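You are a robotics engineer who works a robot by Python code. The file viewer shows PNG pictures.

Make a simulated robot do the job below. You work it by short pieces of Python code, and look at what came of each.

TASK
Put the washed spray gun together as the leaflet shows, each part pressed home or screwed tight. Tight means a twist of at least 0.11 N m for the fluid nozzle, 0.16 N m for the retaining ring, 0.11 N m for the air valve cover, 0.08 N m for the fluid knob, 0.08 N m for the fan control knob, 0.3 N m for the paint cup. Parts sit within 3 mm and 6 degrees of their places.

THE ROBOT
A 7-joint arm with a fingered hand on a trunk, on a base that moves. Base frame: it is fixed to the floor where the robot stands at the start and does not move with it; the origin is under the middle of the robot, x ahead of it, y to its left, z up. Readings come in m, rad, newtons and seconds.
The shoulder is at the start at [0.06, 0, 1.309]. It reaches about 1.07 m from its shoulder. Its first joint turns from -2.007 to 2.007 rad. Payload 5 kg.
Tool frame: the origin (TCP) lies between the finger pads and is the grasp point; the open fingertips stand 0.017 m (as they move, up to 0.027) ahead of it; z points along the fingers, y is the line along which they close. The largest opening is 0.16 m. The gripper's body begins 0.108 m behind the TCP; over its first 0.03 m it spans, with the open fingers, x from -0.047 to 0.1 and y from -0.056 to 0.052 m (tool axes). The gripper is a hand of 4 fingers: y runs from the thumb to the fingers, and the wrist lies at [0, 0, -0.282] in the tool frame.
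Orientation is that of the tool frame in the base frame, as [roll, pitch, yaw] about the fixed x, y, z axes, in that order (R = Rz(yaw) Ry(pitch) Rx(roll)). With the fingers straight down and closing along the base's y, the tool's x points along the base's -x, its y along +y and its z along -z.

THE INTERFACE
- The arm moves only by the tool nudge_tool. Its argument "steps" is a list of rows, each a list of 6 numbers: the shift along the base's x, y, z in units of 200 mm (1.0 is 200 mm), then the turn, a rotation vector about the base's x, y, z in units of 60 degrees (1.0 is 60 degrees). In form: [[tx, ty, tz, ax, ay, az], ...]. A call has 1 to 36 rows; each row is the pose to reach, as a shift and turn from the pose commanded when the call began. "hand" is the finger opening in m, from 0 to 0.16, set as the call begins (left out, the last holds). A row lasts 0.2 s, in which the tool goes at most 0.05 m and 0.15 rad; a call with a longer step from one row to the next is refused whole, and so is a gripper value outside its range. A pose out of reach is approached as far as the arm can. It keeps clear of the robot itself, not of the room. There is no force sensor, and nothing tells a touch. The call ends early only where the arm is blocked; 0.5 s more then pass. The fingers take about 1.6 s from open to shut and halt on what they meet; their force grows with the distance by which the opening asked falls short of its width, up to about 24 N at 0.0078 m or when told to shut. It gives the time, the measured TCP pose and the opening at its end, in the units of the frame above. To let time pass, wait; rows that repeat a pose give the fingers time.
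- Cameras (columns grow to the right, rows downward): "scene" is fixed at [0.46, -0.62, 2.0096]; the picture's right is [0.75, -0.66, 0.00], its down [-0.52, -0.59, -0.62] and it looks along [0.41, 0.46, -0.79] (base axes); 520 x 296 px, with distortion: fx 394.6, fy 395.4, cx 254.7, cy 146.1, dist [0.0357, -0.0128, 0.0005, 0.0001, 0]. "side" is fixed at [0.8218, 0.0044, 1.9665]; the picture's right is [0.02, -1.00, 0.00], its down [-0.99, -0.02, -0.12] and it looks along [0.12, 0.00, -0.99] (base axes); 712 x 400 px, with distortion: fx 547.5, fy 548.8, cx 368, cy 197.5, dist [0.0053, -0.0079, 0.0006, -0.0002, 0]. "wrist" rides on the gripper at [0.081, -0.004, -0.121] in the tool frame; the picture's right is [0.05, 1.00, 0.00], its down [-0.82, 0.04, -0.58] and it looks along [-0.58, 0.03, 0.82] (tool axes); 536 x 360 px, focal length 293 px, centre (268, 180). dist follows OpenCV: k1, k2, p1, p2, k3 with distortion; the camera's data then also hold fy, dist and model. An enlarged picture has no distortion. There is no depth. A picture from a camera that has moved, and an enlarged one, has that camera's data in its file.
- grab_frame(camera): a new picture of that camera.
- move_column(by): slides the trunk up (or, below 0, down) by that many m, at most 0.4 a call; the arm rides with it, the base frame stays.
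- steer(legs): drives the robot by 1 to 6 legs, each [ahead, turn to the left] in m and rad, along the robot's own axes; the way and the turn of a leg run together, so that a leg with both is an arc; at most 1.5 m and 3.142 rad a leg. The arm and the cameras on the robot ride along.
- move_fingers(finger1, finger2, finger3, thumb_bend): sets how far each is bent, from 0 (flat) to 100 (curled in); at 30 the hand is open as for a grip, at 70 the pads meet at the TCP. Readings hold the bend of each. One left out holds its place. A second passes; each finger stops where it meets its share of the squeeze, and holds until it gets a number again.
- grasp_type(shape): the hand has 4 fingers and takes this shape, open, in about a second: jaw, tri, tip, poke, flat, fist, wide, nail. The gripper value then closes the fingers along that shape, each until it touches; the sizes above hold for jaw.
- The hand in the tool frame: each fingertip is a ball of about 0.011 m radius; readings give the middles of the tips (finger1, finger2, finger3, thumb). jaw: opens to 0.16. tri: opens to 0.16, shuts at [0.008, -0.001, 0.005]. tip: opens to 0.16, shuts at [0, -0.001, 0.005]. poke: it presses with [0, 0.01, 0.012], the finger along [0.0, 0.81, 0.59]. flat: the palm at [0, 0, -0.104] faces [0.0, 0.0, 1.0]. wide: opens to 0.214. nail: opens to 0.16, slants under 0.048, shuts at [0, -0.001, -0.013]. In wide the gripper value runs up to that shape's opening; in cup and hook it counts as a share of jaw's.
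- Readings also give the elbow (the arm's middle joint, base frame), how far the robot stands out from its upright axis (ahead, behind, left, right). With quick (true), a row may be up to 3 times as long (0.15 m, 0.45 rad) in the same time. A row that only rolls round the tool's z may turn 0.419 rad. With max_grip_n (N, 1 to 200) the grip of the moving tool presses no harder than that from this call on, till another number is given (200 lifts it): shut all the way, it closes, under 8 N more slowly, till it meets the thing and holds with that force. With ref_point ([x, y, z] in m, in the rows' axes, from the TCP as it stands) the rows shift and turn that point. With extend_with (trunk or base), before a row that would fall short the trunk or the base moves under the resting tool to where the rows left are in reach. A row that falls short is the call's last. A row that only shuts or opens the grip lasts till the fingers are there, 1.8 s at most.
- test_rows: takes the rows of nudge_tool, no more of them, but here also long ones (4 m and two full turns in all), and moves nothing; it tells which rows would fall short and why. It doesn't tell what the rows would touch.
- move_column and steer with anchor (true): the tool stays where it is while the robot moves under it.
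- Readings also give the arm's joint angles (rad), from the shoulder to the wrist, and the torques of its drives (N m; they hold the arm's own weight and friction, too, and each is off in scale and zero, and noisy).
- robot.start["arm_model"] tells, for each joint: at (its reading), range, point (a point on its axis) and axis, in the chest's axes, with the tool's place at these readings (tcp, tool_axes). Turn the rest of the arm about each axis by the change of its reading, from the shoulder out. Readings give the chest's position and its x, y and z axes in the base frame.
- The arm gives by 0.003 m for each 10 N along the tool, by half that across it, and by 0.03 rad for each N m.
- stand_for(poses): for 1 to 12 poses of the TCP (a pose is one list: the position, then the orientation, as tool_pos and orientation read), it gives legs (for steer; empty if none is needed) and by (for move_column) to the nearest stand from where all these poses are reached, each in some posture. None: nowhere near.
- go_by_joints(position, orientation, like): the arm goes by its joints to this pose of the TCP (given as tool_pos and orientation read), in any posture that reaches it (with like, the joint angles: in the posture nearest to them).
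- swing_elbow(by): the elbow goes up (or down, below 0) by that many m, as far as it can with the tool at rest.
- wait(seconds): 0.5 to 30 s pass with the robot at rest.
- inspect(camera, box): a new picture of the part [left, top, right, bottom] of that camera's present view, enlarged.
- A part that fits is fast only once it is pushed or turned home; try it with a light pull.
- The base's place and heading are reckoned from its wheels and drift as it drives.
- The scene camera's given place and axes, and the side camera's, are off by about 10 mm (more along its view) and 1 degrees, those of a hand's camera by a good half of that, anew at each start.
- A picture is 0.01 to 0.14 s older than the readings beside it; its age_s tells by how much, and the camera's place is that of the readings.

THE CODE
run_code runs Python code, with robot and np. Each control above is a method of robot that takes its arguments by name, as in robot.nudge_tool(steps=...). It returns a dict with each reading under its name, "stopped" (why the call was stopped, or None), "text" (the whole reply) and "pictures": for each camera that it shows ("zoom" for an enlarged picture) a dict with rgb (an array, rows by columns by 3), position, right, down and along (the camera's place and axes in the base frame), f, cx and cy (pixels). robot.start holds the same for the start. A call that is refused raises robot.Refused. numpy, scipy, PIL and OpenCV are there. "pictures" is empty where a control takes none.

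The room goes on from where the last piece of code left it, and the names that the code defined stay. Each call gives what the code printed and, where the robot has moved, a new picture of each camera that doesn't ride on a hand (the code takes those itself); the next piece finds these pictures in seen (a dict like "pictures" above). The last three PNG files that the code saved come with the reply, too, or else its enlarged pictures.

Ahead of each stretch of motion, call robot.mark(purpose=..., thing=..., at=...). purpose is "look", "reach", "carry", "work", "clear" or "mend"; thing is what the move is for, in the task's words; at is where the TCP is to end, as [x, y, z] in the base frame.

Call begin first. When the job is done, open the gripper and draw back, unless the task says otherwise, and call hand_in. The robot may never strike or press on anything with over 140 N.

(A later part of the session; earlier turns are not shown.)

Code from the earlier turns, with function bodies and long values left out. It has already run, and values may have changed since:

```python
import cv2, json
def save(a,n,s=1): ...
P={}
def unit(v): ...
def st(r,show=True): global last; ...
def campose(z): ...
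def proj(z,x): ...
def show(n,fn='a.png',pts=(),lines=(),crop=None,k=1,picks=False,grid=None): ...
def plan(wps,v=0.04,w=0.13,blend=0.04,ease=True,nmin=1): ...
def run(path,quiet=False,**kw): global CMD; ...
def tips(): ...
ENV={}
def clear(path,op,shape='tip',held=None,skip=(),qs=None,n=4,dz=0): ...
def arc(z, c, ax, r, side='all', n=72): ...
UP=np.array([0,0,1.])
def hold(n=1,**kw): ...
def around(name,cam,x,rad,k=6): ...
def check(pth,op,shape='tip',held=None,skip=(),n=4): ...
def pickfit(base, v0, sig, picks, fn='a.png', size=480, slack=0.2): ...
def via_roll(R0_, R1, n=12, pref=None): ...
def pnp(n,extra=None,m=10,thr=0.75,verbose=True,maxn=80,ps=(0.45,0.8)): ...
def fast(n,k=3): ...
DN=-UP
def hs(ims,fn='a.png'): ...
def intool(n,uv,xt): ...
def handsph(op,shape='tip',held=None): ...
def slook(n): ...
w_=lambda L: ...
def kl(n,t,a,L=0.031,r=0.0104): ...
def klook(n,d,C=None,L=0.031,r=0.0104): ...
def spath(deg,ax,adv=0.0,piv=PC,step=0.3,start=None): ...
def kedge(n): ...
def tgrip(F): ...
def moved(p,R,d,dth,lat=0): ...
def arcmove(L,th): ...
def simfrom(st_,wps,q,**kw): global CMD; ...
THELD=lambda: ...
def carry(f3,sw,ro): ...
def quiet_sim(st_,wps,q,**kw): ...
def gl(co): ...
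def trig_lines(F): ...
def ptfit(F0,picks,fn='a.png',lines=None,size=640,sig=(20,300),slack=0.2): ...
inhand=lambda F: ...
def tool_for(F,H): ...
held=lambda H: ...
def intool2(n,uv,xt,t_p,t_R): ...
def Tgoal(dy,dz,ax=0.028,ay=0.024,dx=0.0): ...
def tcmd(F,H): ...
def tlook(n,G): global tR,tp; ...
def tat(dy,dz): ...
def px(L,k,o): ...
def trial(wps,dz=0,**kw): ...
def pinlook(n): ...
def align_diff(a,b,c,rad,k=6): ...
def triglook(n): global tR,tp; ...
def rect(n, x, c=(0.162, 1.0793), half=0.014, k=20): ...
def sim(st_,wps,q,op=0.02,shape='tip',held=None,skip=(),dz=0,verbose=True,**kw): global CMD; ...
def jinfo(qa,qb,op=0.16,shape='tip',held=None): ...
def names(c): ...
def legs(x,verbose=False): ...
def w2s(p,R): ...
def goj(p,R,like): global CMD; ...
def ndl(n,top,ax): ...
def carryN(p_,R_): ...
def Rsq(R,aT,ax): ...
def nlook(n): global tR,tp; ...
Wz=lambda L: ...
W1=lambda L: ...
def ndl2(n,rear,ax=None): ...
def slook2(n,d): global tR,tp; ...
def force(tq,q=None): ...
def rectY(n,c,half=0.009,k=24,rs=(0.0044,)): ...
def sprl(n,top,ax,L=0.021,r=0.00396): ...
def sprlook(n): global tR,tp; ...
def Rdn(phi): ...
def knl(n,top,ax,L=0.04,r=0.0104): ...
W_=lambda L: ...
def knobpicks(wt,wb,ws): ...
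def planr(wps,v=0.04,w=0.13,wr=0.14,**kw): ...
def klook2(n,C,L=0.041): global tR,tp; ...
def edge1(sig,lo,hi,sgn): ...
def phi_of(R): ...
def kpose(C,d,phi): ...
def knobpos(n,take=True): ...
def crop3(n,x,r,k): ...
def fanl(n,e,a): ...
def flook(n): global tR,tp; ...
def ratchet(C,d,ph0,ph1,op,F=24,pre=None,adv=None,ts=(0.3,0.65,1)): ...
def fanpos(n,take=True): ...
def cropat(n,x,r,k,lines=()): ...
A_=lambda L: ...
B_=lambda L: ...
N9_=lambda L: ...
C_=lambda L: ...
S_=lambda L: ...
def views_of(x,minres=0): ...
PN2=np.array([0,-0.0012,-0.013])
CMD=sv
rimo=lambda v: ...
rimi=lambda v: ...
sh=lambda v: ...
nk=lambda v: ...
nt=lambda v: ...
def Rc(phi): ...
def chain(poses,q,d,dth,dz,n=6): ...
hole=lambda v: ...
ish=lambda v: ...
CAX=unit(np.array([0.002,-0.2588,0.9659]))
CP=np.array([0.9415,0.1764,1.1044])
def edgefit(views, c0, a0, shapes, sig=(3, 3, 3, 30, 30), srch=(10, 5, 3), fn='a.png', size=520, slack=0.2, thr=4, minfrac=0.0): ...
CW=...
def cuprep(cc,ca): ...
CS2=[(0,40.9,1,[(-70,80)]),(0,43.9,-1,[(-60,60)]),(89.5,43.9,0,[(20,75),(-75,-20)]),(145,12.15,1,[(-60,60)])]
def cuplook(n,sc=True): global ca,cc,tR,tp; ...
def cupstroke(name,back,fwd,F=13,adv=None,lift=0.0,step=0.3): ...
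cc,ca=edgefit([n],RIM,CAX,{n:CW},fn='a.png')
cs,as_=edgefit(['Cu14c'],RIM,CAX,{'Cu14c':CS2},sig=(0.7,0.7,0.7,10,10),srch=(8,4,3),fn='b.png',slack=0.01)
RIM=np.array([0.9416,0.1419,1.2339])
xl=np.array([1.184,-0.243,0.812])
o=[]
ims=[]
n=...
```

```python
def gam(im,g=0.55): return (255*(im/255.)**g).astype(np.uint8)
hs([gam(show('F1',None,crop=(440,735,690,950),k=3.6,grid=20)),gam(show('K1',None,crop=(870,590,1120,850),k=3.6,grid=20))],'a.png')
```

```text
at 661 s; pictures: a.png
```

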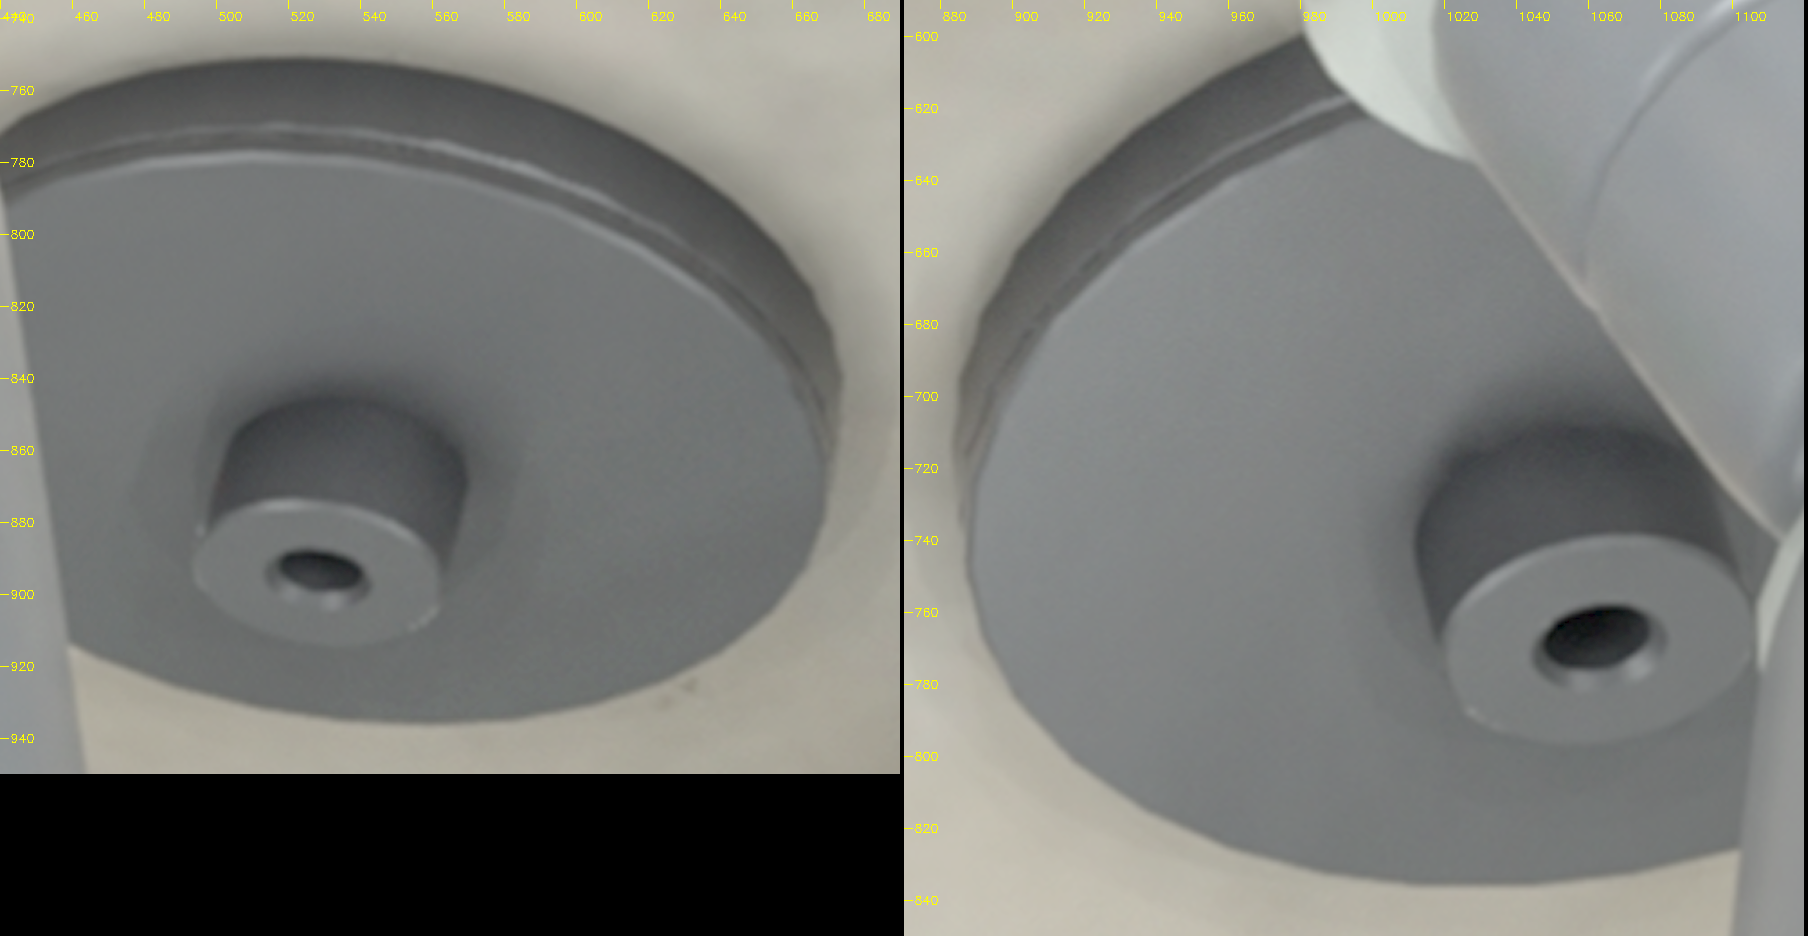

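```python
oF=(440,735); oK=(870-904/3.6,590)
bt=lambda v:('a',0,v[5]); bb=lambda v:('a',v[6],v[5]); lt=lambda v:('a',v[6],v[7]); lb=lambda v:('a',v[9],v[8]); hl=lambda v:('a',0,v[10])
pkl={'F1':(1,[(bt,px([(193,562),(300,499),(442,590),(335,646)],3.6,oF)),(bb,px([(340,395),(468,470),(240,425)],3.6,oF)),(lt,px([(260,155),(550,207),(827,470),(430,724),(150,681)],3.6,oF)),(lb,px([(300,57),(600,122),(800,275),(80,92)],3.6,oF)),(hl,px([(266,570),(372,582),(325,609)],3.6,oF))]),
 'K1':(1,[(bt,px([(1445,650),(1620,535),(1575,744)],3.6,oK)),(bb,px([(1414,540),(1570,424)],3.6,oK)),(lt,px([(1050,330),(1230,182),(1480,886),(1150,812)],3.6,oK)),(lb,px([(1075,185),(1220,75),(985,310)],3.6,oK)),(hl,px([(1532,655),(1666,630),(1600,688)],3.6,oK))]),
 'Ld0s':(2.4,[(bt,[(321,358),(480,358),(400,280),(400,437)]),(lt,[(74,370),(385,81),(695,385),(385,685)]),(lb,[(60,405),(375,708),(150,625)]),(bb,[(306,378),(383,458)])]),
 'Ld0c':(4,[(bt,[(1080-767,282),(1243-767,285),(1162-767,351)]),(lt,[(1110-767,66),(1469-767,365),(1170-767,598)]),(lb,[(1165-767,639),(900-767,520)]),(bb,[(1160-767,390)])])}
vl=pickfit(UP,[1184,-243,823,0,0,11.5,12,46,47,23,5],[5,5,5,0.5,0.5,3,5,3,3,5,2],pkl,'a.png',size=440,slack=0.6)
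xv=np.array([0.8995,-0.300,0.822])
print(views_of(xv)[:10])
around('Vt0s','side',xv,[0.02,0.02],6); around('Vt0c','scene',xv,[0.025,0.025],6)
hs([cropat('Fl1',xv,70,3),cropat('Fl2',xv,70,3),show('Vt0s',None,k=4,grid=20),show('Vt0c',None,k=5,grid=20)],'b.png')
```

```text
fit [1184.   -242.97  823.81   -0.09    0.02   11.86   11.97   47.23   47.48   23.08    5.1 ] sd [0.38 0.33 0.39 0.5  0.5  0.07 0.15 0.1  0.23 0.37 0.1 ] slack [-0.07 -0.01  0.07 -0.06  0.15 -0.04 -0.11 -0.1 ] 
 res [ 0.   1.2 -0.4  0.3 -0.4 -0.4 -0.5  0.2  0.4  0.4 -0.5  0.5  0.4 -0.  -0.4 -0.1 -0.3 -0.2  0.8 -0.5  0.9  0.3 -0.3 -1.2  0.6  0.4 -0.5 -0.4 -0.3 -0.1  0.
  0.1 -0.3  0.5  0.3  0.1  0.8  0.8 -0.8  0.3 -0.3 -0.6 -0.8  0.2  3.2 -0.1 -0.3  0.6  0.1  0.4 -0.4  0.1  0.1  0.1 -0.6 -0.8]
[('P4', 'wrist', np.float64(7.4)), ('P3', 'wrist', np.float64(7.2)), ('P2', 'wrist', np.float64(6.2)), ('P6', 'wrist', np.float64(6.2)), ('Pn2', 'wrist', np.float64(5.7)), ('Pn3', 'wrist', np.float64(5.7)), ('Fl2', 'wrist', np.float64(5.6)), ('Fl3', 'wrist', np.float64(5.6)), ('S2', 'wrist', np.float64(5.3)), ('P1', 'wrist', np.float64(5.0))]
Fl1 origin [1074.  235.]
Fl2 origin [1127.  284.]
at 661 s; pictures: a.png, b.png
```

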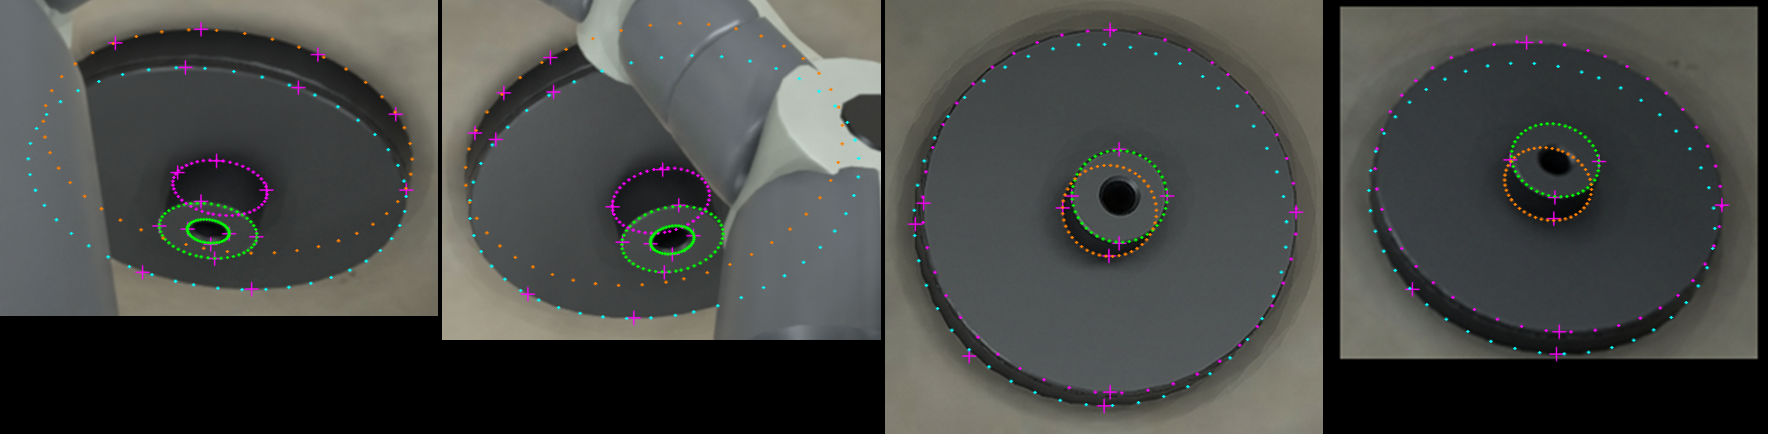

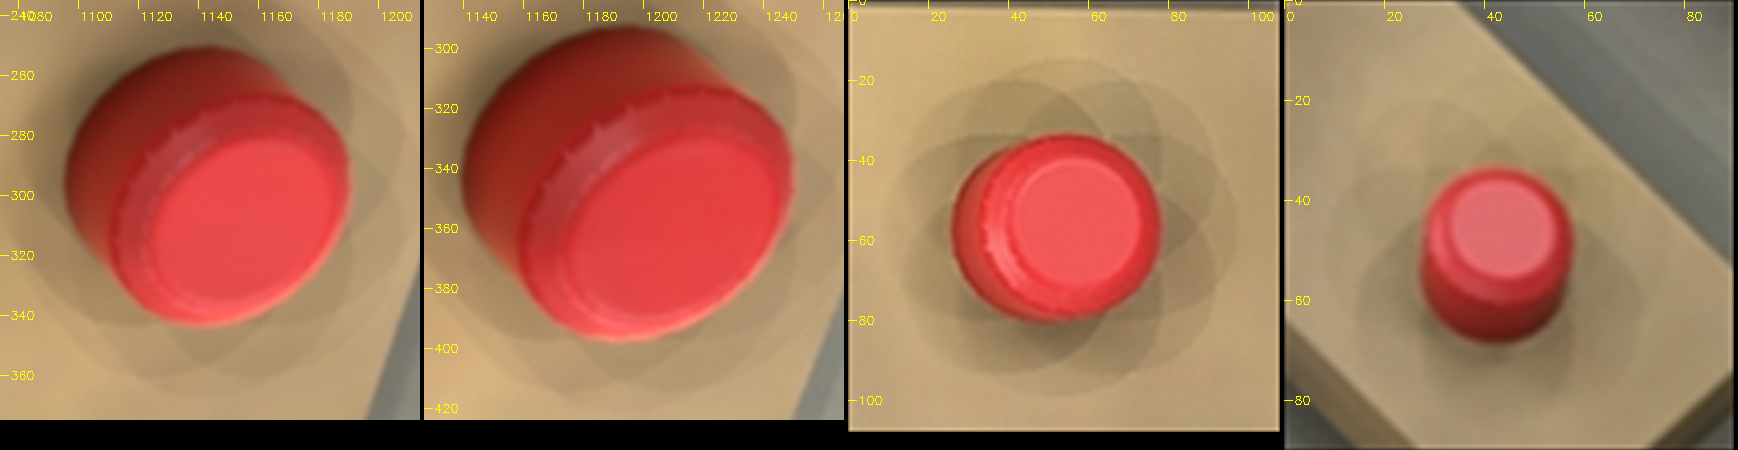

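```python
LID=vl[:3]/1000; print(ENV['lid'],ENV['wall'],ENV['tray'],ENV['bench2'])
aT=unit(np.array([0,-2.2/44,1.0])); RL=Rsq(Rdn(-100),aT,DN)
pL=LID.copy(); pL[2]=0.8118+0.0106; pL=pL-RL@PN2
f_,roll=via_roll(CMD[1],RL); print(np.degrees(roll))
p0=CMD[0].copy()
pth=plan([(p0+CAX*0.075,f_(0,0.1)),([1.03,-0.04,1.24],f_(0.5)),([1.16,-0.23,1.0],f_(1)),(pL+UP*0.075,RL)],v=0.045,blend=0.04)
ok=check(pth,0.115,'jaw',skip=('cup_in',)); print(clear(pth[3:],0.115,'jaw'),clear([pth[-1]],0.16,'jaw'),clear([(pL,RL)],0.036,'nail'))
for i in range(5): print(((pth[i][0]-RIM)@CAX*1000).round(),np.linalg.norm(np.cross(pth[i][0]-RIM,CAX)*1000).round())
```

```text
('v', array([ 1.1859, -0.2469]), 0.048, np.float64(0.6975469715747233), np.float64(0.8210000000000001)) ('b', array([ 1.4345, -2.001 ,  0.013 ]), array([1.9945, 1.999 , 2.513 ])) ('b', array([ 0.7945, -0.551 ,  0.7975]), array([ 1.0645, -0.361 ,  0.883 ])) ('b', array([0.8 , 0.47, 0.8 ]), array([1.4 , 0.9 , 0.83]))
62.01569158042118
18 every row is in reach ik 0.0 minmargin [1.59 0.34 2.36 0.48 2.58 1.52 2.03] qend [ 0.37  1.35 -0.13  0.83 -0.21  1.12  0.97]
   [('leaflet', 'thumb', 17, 42), ('lid', 'thumb', 17, 48), ('table', 'thumb', 17, 65), ('tray', 'f3', 17, 83)]
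[('cup_in', 'thumb', 0, 8), ('leaflet', 'thumb', 14, 42), ('lid', 'thumb', 14, 48), ('table', 'thumb', 14, 65)] [('leaflet', 'thumb', 0, 21), ('lid', 'thumb', 0, 59), ('table', 'thumb', 0, 63), ('tray', 'f3', 0, 69)] [('lid', 'thumb', 0, -12), ('table', 'thumb', 0, 9), ('leaflet', 'thumb', 0, 29), ('tray', 'f3', 0, 56)]
4.0 2.0
47.0 1.0
57.0 39.0
56.0 82.0
55.0 125.0
at 661 s; pictures: scene, side
```

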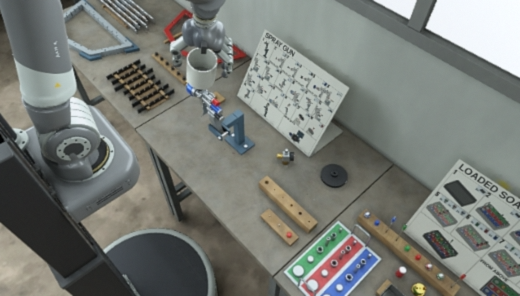

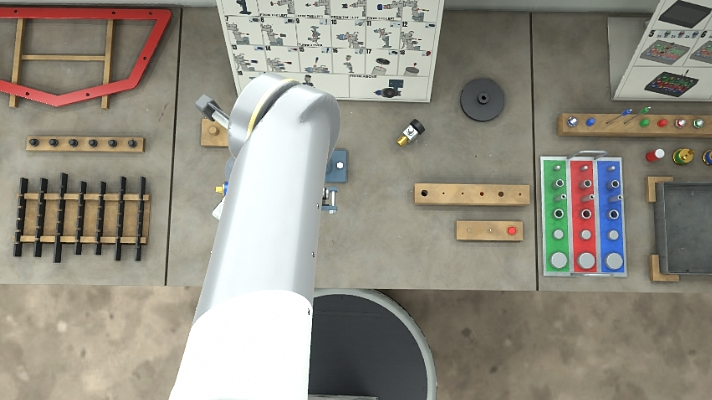

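```python
RL=Rsq(Rdn(-115),aT,DN); pL=LID.copy(); pL[2]=0.8118+0.0106; pL=pL-RL@PN2
f_,roll=via_roll(CMD[1],RL)
pth=plan([(p0+CAX*0.075,f_(0,0.1)),([1.03,-0.04,1.24],f_(0.5)),([1.16,-0.23,1.0],f_(1)),(pL+UP*0.075,RL)],v=0.045,blend=0.04)
if check(pth,0.115,'jaw',skip=('cup_in',)):
    print(clear([pth[-1]],0.16,'jaw'))
    robot.mark(purpose='reach',thing='cup lid',at=list(pL))
    run(pth)
    st(robot.grasp_type(shape='nail'),False)
    run(plan([(pL+UP*0.022,RL)],v=0.006),hand=0.038,max_grip_n=24); tips()
    fast('Ld1'); tp,tR=pnp('Ld1')
    LW=[(12,47.2,1,[(110,250)]),(23.1,47.5,1,[(-60,60)]),(0.9,4.2,1,[(0,356)])]
    lc,la=edgefit(['Ld1'],LID,UP,{'Ld1':LW},sig=(3,3,0.5,1,1),fn='a.png',size=800); print((lc-LID)*1000,tR.T@(lc-tp)*1000)
```

```text
18 every row is in reach ik 0.0 minmargin [1.6  0.34 2.36 0.48 2.58 1.52 1.79] qend [ 0.36  1.36 -0.16  0.8  -0.18  1.15  1.21]
   [('leaflet', 'thumb', 17, 40), ('lid', 'thumb', 17, 48), ('table', 'thumb', 17, 65), ('tray', 'f3', 17, 80)]
[('leaflet', 'thumb', 0, 17), ('lid', 'thumb', 0, 59), ('tray', 'f3', 0, 59), ('table', 'thumb', 0, 63)]
t 665.1 stop None pos [1.1806, -0.251, 0.8816] dev mm [ 0.4  0.3 -2.9] mrad [-2.4  3.4 -1.8] open 0.1125 q [0.349, 1.372, -0.175, 0.794, -0.178, 1.159, 1.21] cz 1.3098
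t 668.7 stop None pos [1.1806, -0.252, 0.8305] dev mm [ 0.4 -0.7 -1. ] mrad [-3.8  2.9  0.1] open 0.0426 q [0.36, 1.491, -0.173, 0.686, -0.166, 1.141, 1.222] cz 1.3098
tips [[0.0303, 0.1234, -0.0132], [-0.0001, 0.0291, -0.0112], [-0.0295, 0.1251, -0.0151], [0.0002, -0.0338, -0.0133]] bend [2.0, 65.0, 2.0, 50.0] open 0.0426
Ld1 matches 23 vis-meas [-0.59  0.    1.05  0.84 -0.57 -0.62] vis-cmd [-0.25 -1.36  0.49] [-3.8  1.  -0.2]
edge fit [1184.1  -243.11  823.85   -5.52    0.59] sd [0.08 0.08 0.13 1.96 1.27] slack [0. 0.]
   [('Ld1', 12, 47.2, 22, -0.1), ('Ld1', 23.1, 47.5, 24, 0.4), ('Ld1', 0.9, 4.2, 90, -0.6)]
[ 0.1053 -0.1429  0.0402] [-0.1979 -3.5384  7.9364]
at 669 s; pictures: scene, side, z.png, a.png
```

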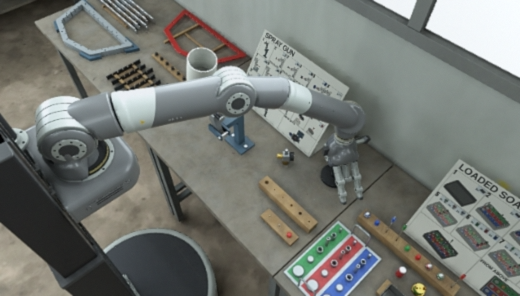

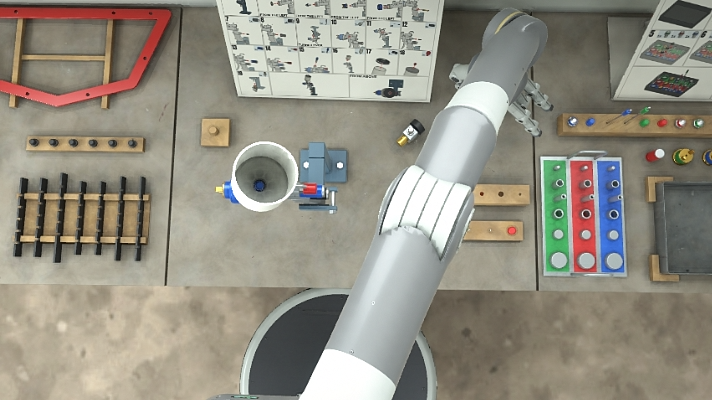

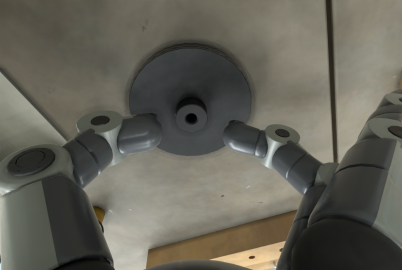

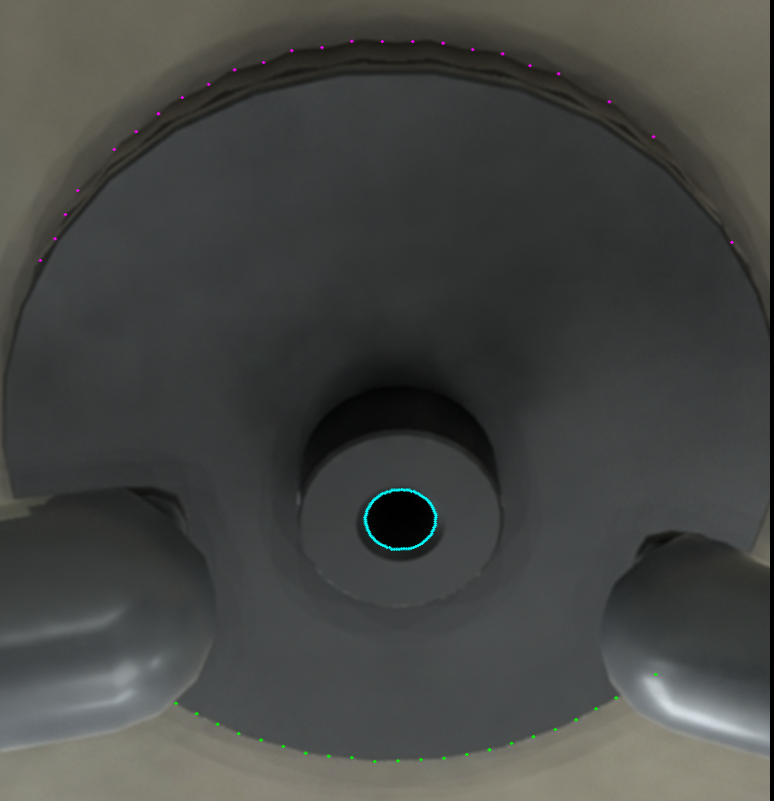

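```python
LID=lc.copy(); pL=LID.copy(); pL[2]=0.8118+0.0106; pL=pL-RL@np.array([0,-0.0018,-0.0128])
tgt=CMD[0]+(pL-tp); print((tgt-CMD[0])*1000)
tq0=np.array(last['joint torques'])
run(plan([(tgt+UP*0.01,RL),(tgt,RL)],v=0.007,blend=0.004),hand=0.034); tips(); print(force(np.array(last['joint torques'])-tq0))
fast('Ld2'); tp,tR=pnp('Ld2'); print((tp-pL)*1000,tR.T@(LID-tp)*1000)
save(gam(cropat('Ld2',LID,[230,150],2.2),0.7),'a.png')
around('Cu15s','side',RIM,[0.055,0.055],6)
cs,as_=edgefit(['Cu15s'],RIM,CAX,{'Cu15s':[(0,40.9,1,[(0,356)]),(0,43.9,0,[(0,356)]),(124.8,9.3,1,[(0,356)])]},sig=(1,1,0.3,5,5),srch=(6,4,3),fn='b.png',slack=0.01,size=800); cuprep(cs,as_)
```

```text
[  0.1095   0.6875 -22.2586]
t 670.1 stop None pos [1.181, -0.2513, 0.8107] dev mm [ 0.7 -0.7  1.5] mrad [-0.1 -1.1  1.1] open 0.0342 q [0.365, 1.552, -0.173, 0.618, -0.164, 1.148, 1.22] cz 1.3103
tips [[0.0298, 0.1245, -0.0152], [0.0001, 0.0269, -0.0127], [-0.0297, 0.1226, -0.0131], [0.0006, -0.0288, -0.014]] bend [1.0, 66.0, 3.0, 52.0] open 0.0342
(array([ 1.5, -2.6, -7.3]), array([ 0.35,  0.16,  0.36, -0.41,  0.04,  0.42, -0.03]))
Ld2 matches 21 vis-meas [-0.06 -0.12 -0.24 -0.09  0.05  0.22] vis-cmd [ 0.47 -0.51  2.36] [-0.2 -1.3  2.6]
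[0.724  0.8583 1.8688] [ -0.2746  -0.7431 -12.3267]
Ld2 origin [548. 390.]
edge fit [ 941.22  142.2  1233.51   -3.06    1.37] sd [0.07 0.08 0.35 0.56 0.58] slack [-0.  0.]
   [('Cu15s', 0, 40.9, 65, -0.3), ('Cu15s', 0, 43.9, 68, 0.0), ('Cu15s', 124.8, 9.3, 90, 0.8)]
neck above port -11.44 lateral [-0.11  0.18  0.05] tilt mrad [-3.1  1.3  0.4]
at 670 s; pictures: scene, side, z.png, a.png, b.png
```

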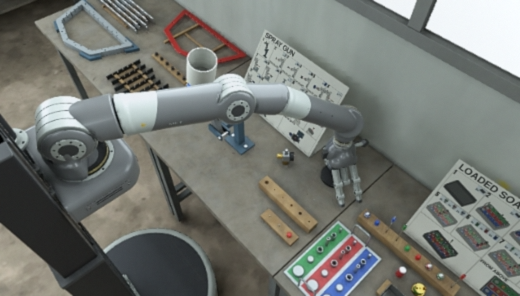

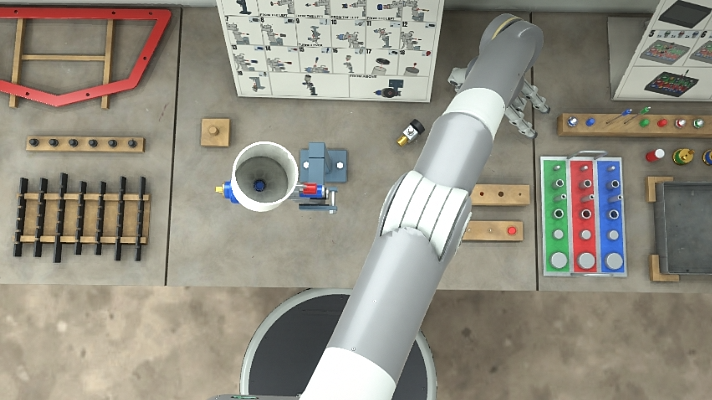

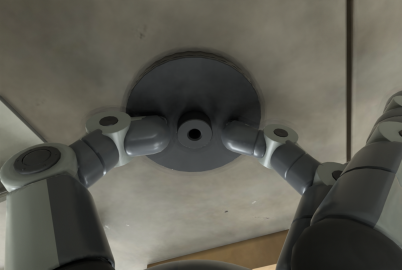

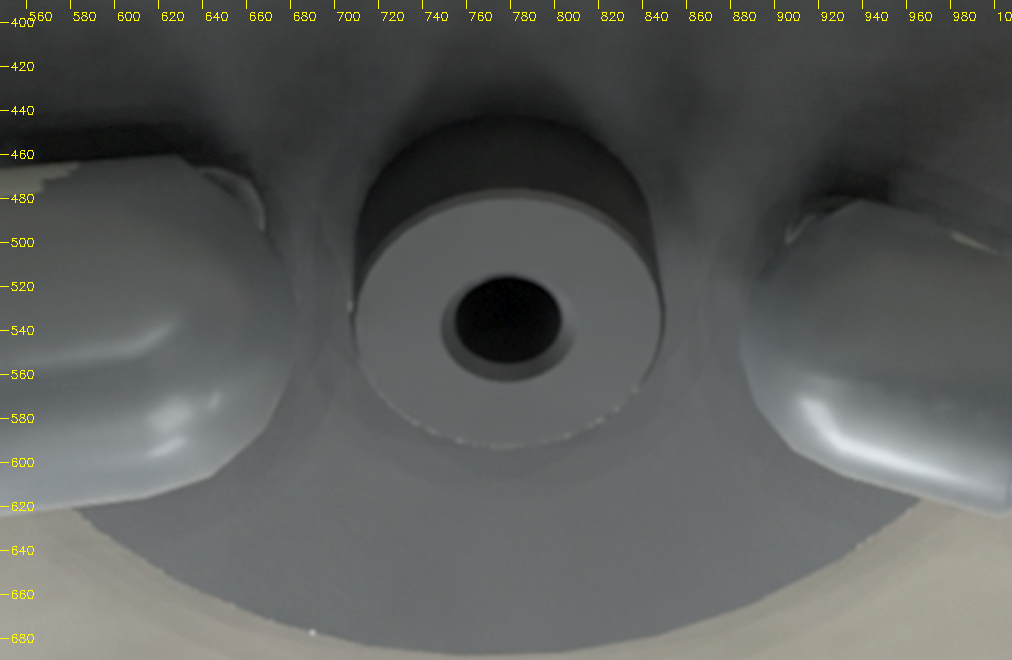

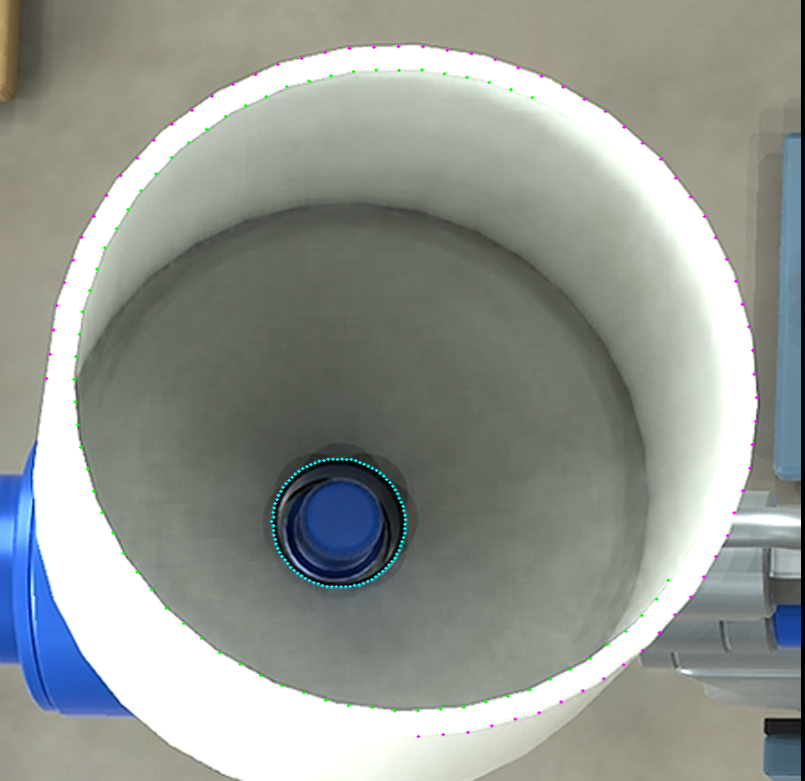

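```python
hold(1,hand=0.0,max_grip_n=8); tips()
robot.mark(purpose='carry',thing='cup lid',at=list(RIM))
p0=CMD[0].copy()
run([(p0+UP*d/1000,RL) for d in(3,9,17,25)]); tips()
fast('Ld3'); tp,tR=pnp('Ld3')
lc,la=edgefit(['Ld3'],tp+tR@np.array([-0.3,-1.5,-12])/1000,UP,{'Ld3':LW},sig=(3,3,3,40,40),srch=(14,8,4,3),fn='a.png',size=800,thr=2); print(tR.T@(lc-tp)*1000,tR.T@la,la)
around('Ld3c','scene',lc,[0.07,0.05],6); show('Ld3c','b.png',k=3.5)
```

```text
t 671.2 stop None pos [1.1815, -0.2516, 0.8103] dev mm [ 1.2 -1.   1.1] mrad [-0.1 -1.1 -0.9] open 0.0235 q [0.365, 1.552, -0.173, 0.616, -0.164, 1.148, 1.222] cz 1.3102
tips [[0.0298, 0.1245, -0.0152], [0.0, 0.0228, -0.0107], [-0.0297, 0.1226, -0.0131], [0.0002, -0.0236, -0.0143]] bend [1.0, 69.0, 3.0, 56.0] open 0.0235
t 672.5 stop None pos [1.1807, -0.2517, 0.8337] dev mm [ 0.4 -1.1 -0.5] mrad [-3.4  3.8  1.2] open 0.021 q [0.356, 1.489, -0.178, 0.684, -0.164, 1.145, 1.22] cz 1.3098
tips [[0.0299, 0.1027, 0.0008], [0.0, 0.0193, -0.0117], [-0.0298, 0.1078, -0.0018], [-0.0003, -0.023, -0.0154]] bend [20.0, 71.0, 16.0, 56.0] open 0.021
Ld3 matches 18 vis-meas [ 0.53  0.42 -0.4   0.05 -0.94 -0.7 ] vis-cmd [ 1.24 -1.21 -0.  ] [-4.5  1.8  1.1]
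edge fit [1184.26 -244.62  847.3    16.79   41.32] sd [0.09 0.07 0.12 1.68 2.13] slack [0. 0.]
   [('Ld3', 12, 47.2, 26, 0.0), ('Ld3', 23.1, 47.5, 25, 0.2), ('Ld3', 0.9, 4.2, 90, -0.6)]
[ -0.5053   0.3561 -13.0842] [-0.0019  0.0103 -0.9999] [0.0168 0.0413 0.999 ]
at 673 s; pictures: scene, side, z.png, a.png, b.png
```

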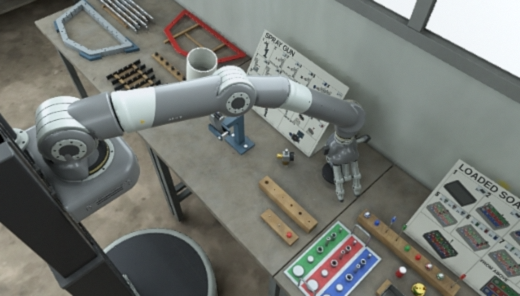

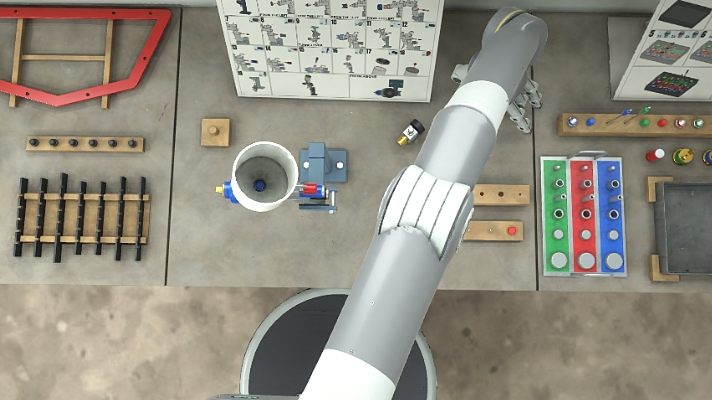

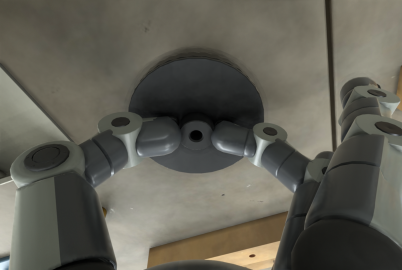

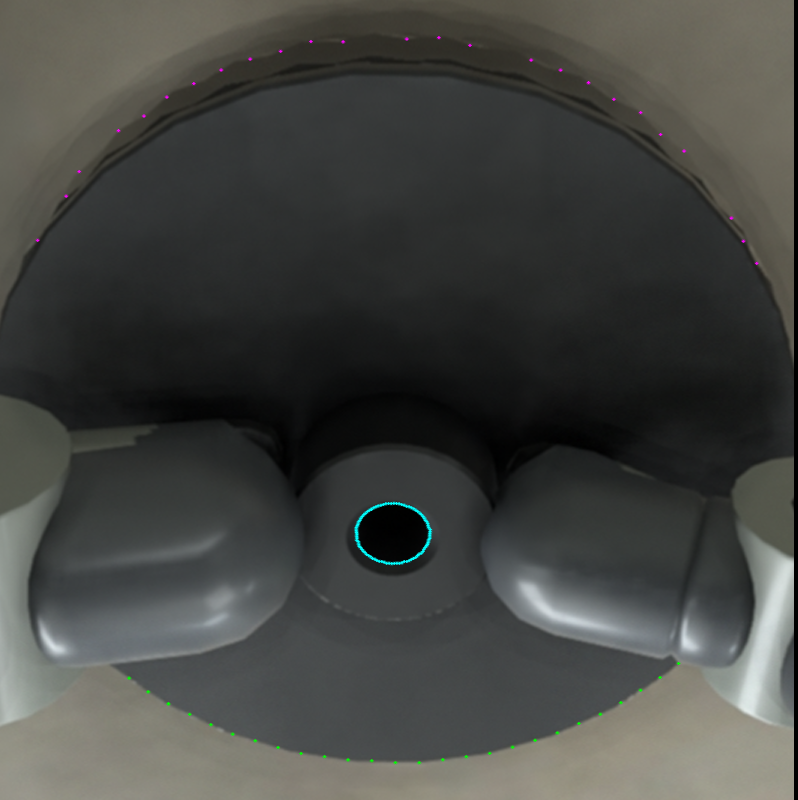

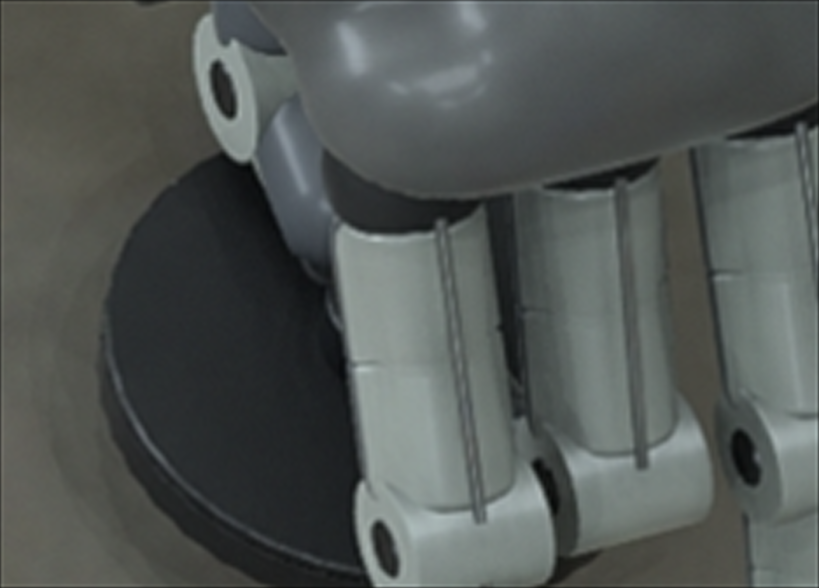

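```python
lT=tR.T@(lc-tp); laT=tR.T@la
st(robot.wait(seconds=1.5),False); tips()
fast('Ld4'); tp,tR=pnp('Ld4')
lc,la=edgefit(['Ld4'],tp+tR@lT,tR@laT,{'Ld4':LW},sig=(3,3,3,40,40),srch=(8,4,3),fn=None,thr=2); print(tR.T@(lc-tp)*1000,tR.T@la,la)
hs([gam(cropat(n,lc,[130,90],3),0.6) for n in('Ld3','Ld4')],'a.png')
```

```text
tips [[0.0299, 0.0946, 0.0044], [0.0, 0.0193, -0.0117], [-0.0302, 0.1067, -0.0006], [-0.0003, -0.023, -0.0154]] bend [28.0, 71.0, 16.0, 56.0] open 0.021
Ld4 matches 17 vis-meas [ 0.53  0.43 -0.54  0.3  -0.81 -0.56] vis-cmd [ 1.22 -1.1  -0.22] [-4.2  2.1  1.3]
edge fit [1184.23 -244.51  847.08   -0.32    0.65] sd [0.08 0.07 0.11 1.59 2.18] slack [-0.  0.]
   [('Ld4', 12, 47.2, 26, 0.1), ('Ld4', 23.1, 47.5, 26, 0.1), ('Ld4', 0.9, 4.2, 90, -0.5)]
[ -0.5144   0.3543 -13.0828] [-0.0025  0.0098 -0.9999] [0.0168 0.0416 0.999 ]
Ld3 origin [654. 454.]
Ld4 origin [655. 454.]
at 674 s; pictures: scene, side, z.png, a.png
```

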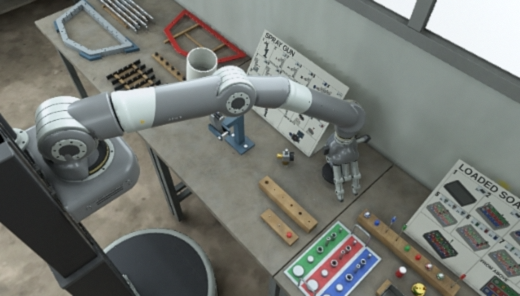

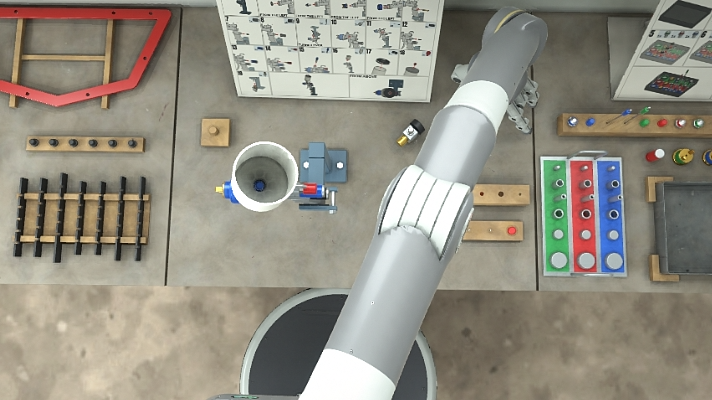

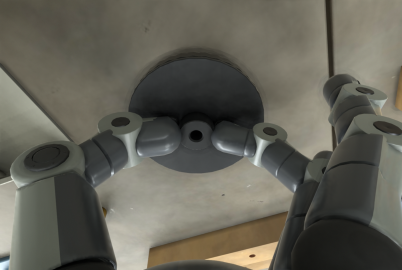

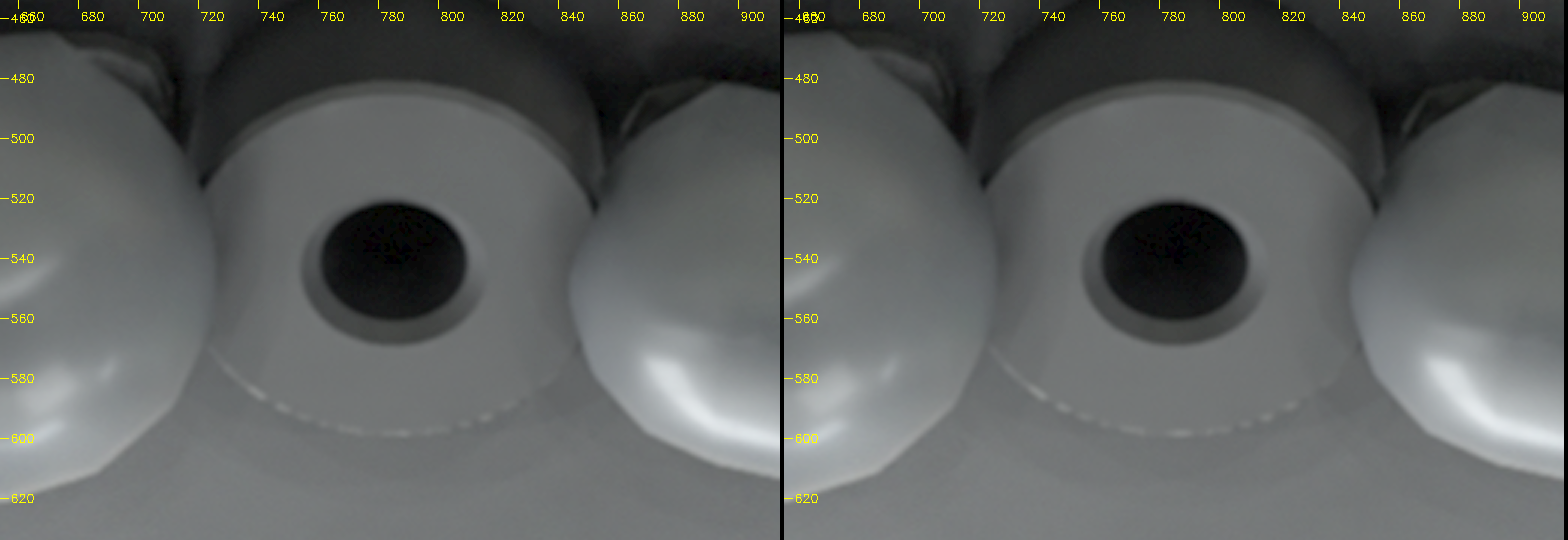

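```python
ENV.pop('lid'); RIM=np.array([0.9415,0.1420,1.2338])
lT=tR.T@(lc-tp); laT=tR.T@la
RLH=Rsq(Rdn(-80),-laT,-CAX); pH=RIM+CAX*0.0335-RLH@lT
f_,roll=via_roll(CMD[1],RLH)
HL=[[0,0,0.0,0.05]]
pth=plan([([1.17,-0.235,0.95],f_(0.05)),([1.04,-0.06,1.255],f_(0.7)),(pH+CAX*0.025,RLH),(pH,RLH)],v=0.035,blend=0.03)
print([(round(((p-RIM)@CAX)*1000),round(np.linalg.norm(np.cross(p-RIM,CAX))*1000)) for p,R in pth[-9:]])
if check(pth,0.024,'nail',held=HL,skip=('cup_in','table')):
    run(pth); tips()
    def lidlook(n,sc=True):
        global tp,tR,lc,la
        fast(n); tp,tR=pnp(n)
        lc,la=edgefit([n],tp+tR@lT,tR@laT,{n:LW},sig=(3,3,3,40,40),srch=(8,4,3),fn=None,thr=2); print('in tool',(tR.T@(lc-tp)*1000).round(2),(tR.T@la*1000).round(1))
        d=(lc-la*0.0235-RIM)*1000; print('skirt above rim',round(d@CAX,2),'lateral',(d-(d@CAX)*CAX).round(2),'tilt mrad',((la-CAX)*1000).round(1))
        show(n,'a.png',crop=(400,60,1200,760),k=1.2,lines=[arc(n,RIM-CAX*0.0895,CAX,0.0439,'near',n=80),arc(n,RIM,CAX,0.0439,'near',n=80),arc(n,lc-la*0.0231,la,0.0475,'near',n=80)])
        if sc:
            m=n+'c'; around(m,'scene',RIM-CAX*0.02,[0.075,0.07],6); show(m,'b.png',k=3,lines=[arc(m,RIM-CAX*0.0895,CAX,0.0439,'near',n=80),arc(m,RIM,CAX,0.0439,'near',n=80),arc(m,lc-la*0.0231,la,0.0475,'near',n=80)])
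    lidlook('Ld5')
```

```text
[(69, 215), (69, 182), (65, 148), (60, 115), (56, 82), (52, 48), (47, 15), (31, 1), (20, 1)]
23 every row is in reach ik 0.0 minmargin [1.6  0.36 2.39 0.51 2.62 1.43 1.79] qend [ 0.15  0.06  0.14  2.05 -0.07  1.25  0.88]
   [('tray', 'f3', 0, 32), ('leaflet', 'thumb', 0, 38), ('hook', 'held', 22, 81), ('reg', 'held', 1, 89)]
t 679.0 stop None pos [0.944, 0.1314, 1.2509] dev mm [ 2.1 -0.8 -2.7] mrad [-1.4 -2.6  1.1] open 0.0191 q [0.164, 0.059, 0.154, 2.054, -0.066, 1.241, 0.878] cz 1.3079
tips [[0.0299, 0.0946, 0.0044], [-0.0002, 0.0206, -0.0106], [-0.0302, 0.1067, -0.0006], [-0.0001, -0.0207, -0.0152]] bend [28.0, 70.0, 16.0, 56.0] open 0.0191
Ld5 matches 53 vis-meas [-0.54 -0.27 -0.28 -1.21  0.59  0.76] vis-cmd [ 1.06 -1.33 -2.77] [-2.5 -2.6  2.5]
edge fit [ 943.21  131.98 1262.74   20.33  -36.84] sd [0.09 0.07 0.12 2.25 3.63] slack [ 0. -0.]
   [('Ld5', 12, 47.2, 12, 0.1), ('Ld5', 23.1, 47.5, 30, 0.0), ('Ld5', 0.9, 4.2, 86, 0.1)]
in tool [  0.05   0.67 -12.46] [  11.    49.6 -998.7]
skirt above rim 7.07 lateral [ 1.22 -1.33 -0.36] tilt mrad [ 18.4 -33.   -9.7]
at 679 s; pictures: scene, side, z.png, a.png, b.png
```

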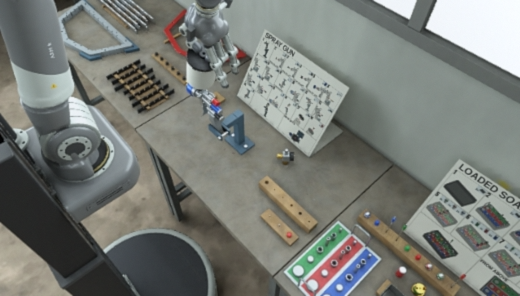

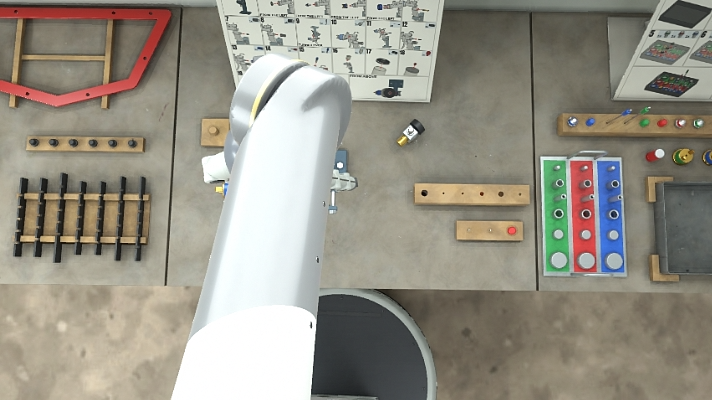

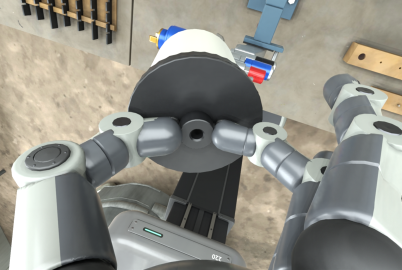

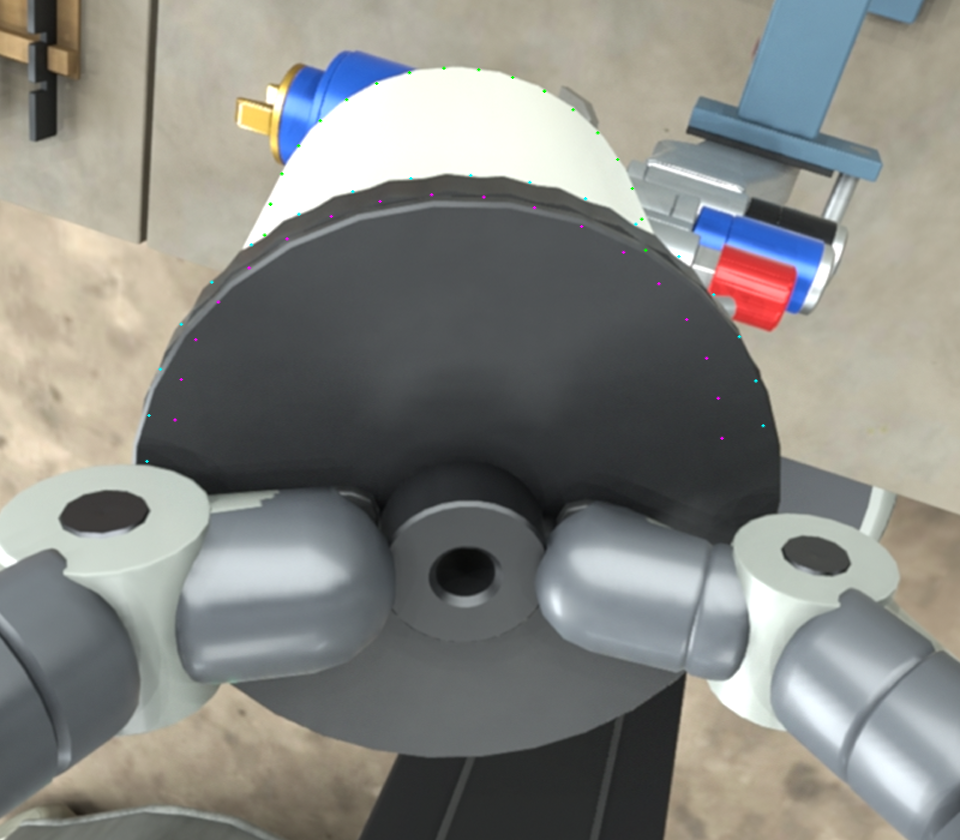

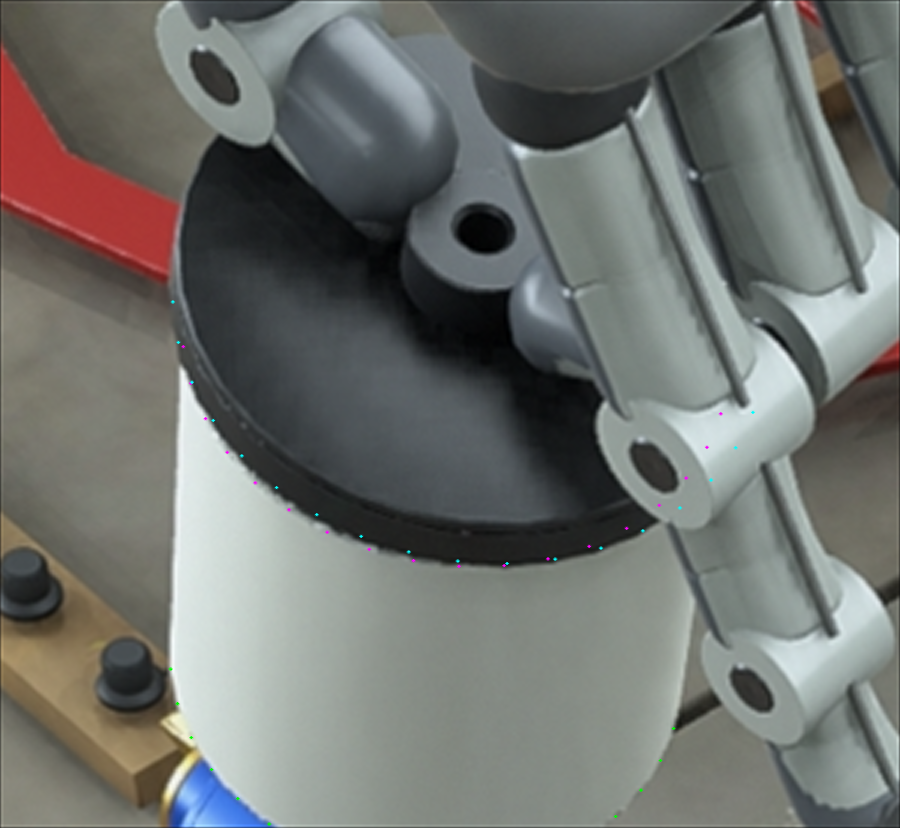

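```python
LW2=[(12,47.2,0,[(135,235)]),(23.1,47.5,1,[(-55,55)]),(0.9,4.2,1,[(0,356)]),(12.2,47.1,1,[(-85,-62),(70,100)])]
LS=[(23.1,47.5,1,[(-75,15)]),(0.9,4.2,1,[(0,356)])]
l2,a2=edgefit(['Ld5','Ld5c'],lc,la,{'Ld5':LW2,'Ld5c':LS},sig=(3,3,3,40,40),srch=(6,4,3),fn='a.png',thr=1.2,size=800)
def lidrep(lc,la):
    d=(lc-la*0.0235-RIM)*1000; print('in tool',(tR.T@(lc-tp)*1000).round(2),(tR.T@la*1000).round(1)); print('skirt above rim',round(d@CAX,2),'lateral',(d-(d@CAX)*CAX).round(2),'tilt mrad',((la-CAX)*1000).round(1))
lidrep(l2,a2)
c3,a3=edgefit(['Ld5'],RIM,CAX,{'Ld5':[(89.5,43.9,-1,[(-10,60),(-60,-40)])]},sig=(1,1,0.3,0.5,0.5),srch=(4,3),fn=None); print((c3-RIM)*1000)
```

```text
edge fit [ 943.13  131.89 1262.57   -2.18   -8.39] sd [0.07 0.07 0.09 1.61 2.32] slack [ 0.   -0.01 -0.13  0.05]
   [('Ld5', 12, 47.2, 23, -0.0), ('Ld5', 23.1, 47.5, 28, -0.1), ('Ld5', 0.9, 4.2, 84, 0.1), ('Ld5', 12.2, 47.1, 8, 0.2), ('Ld5c', 23.1, 47.5, 23, 0.8), ('Ld5c', 0.9, 4.2, 76, 0.6)]
in tool [ -0.05   0.77 -12.32] [   7.4   57.5 -998.3]
skirt above rim 6.94 lateral [ 1.19 -1.27 -0.34] tilt mrad [ 16.2 -41.  -12.1]
edge fit [ 941.74  141.86 1233.86   -0.01   -0.  ] sd [0.11 0.14 0.31 0.5  0.5 ] slack [0. 0.]
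   [('Ld5', 89.5, 43.9, 24, 0.1)]
[ 0.2384 -0.1353  0.0623]
at 679 s; pictures: a.png
```

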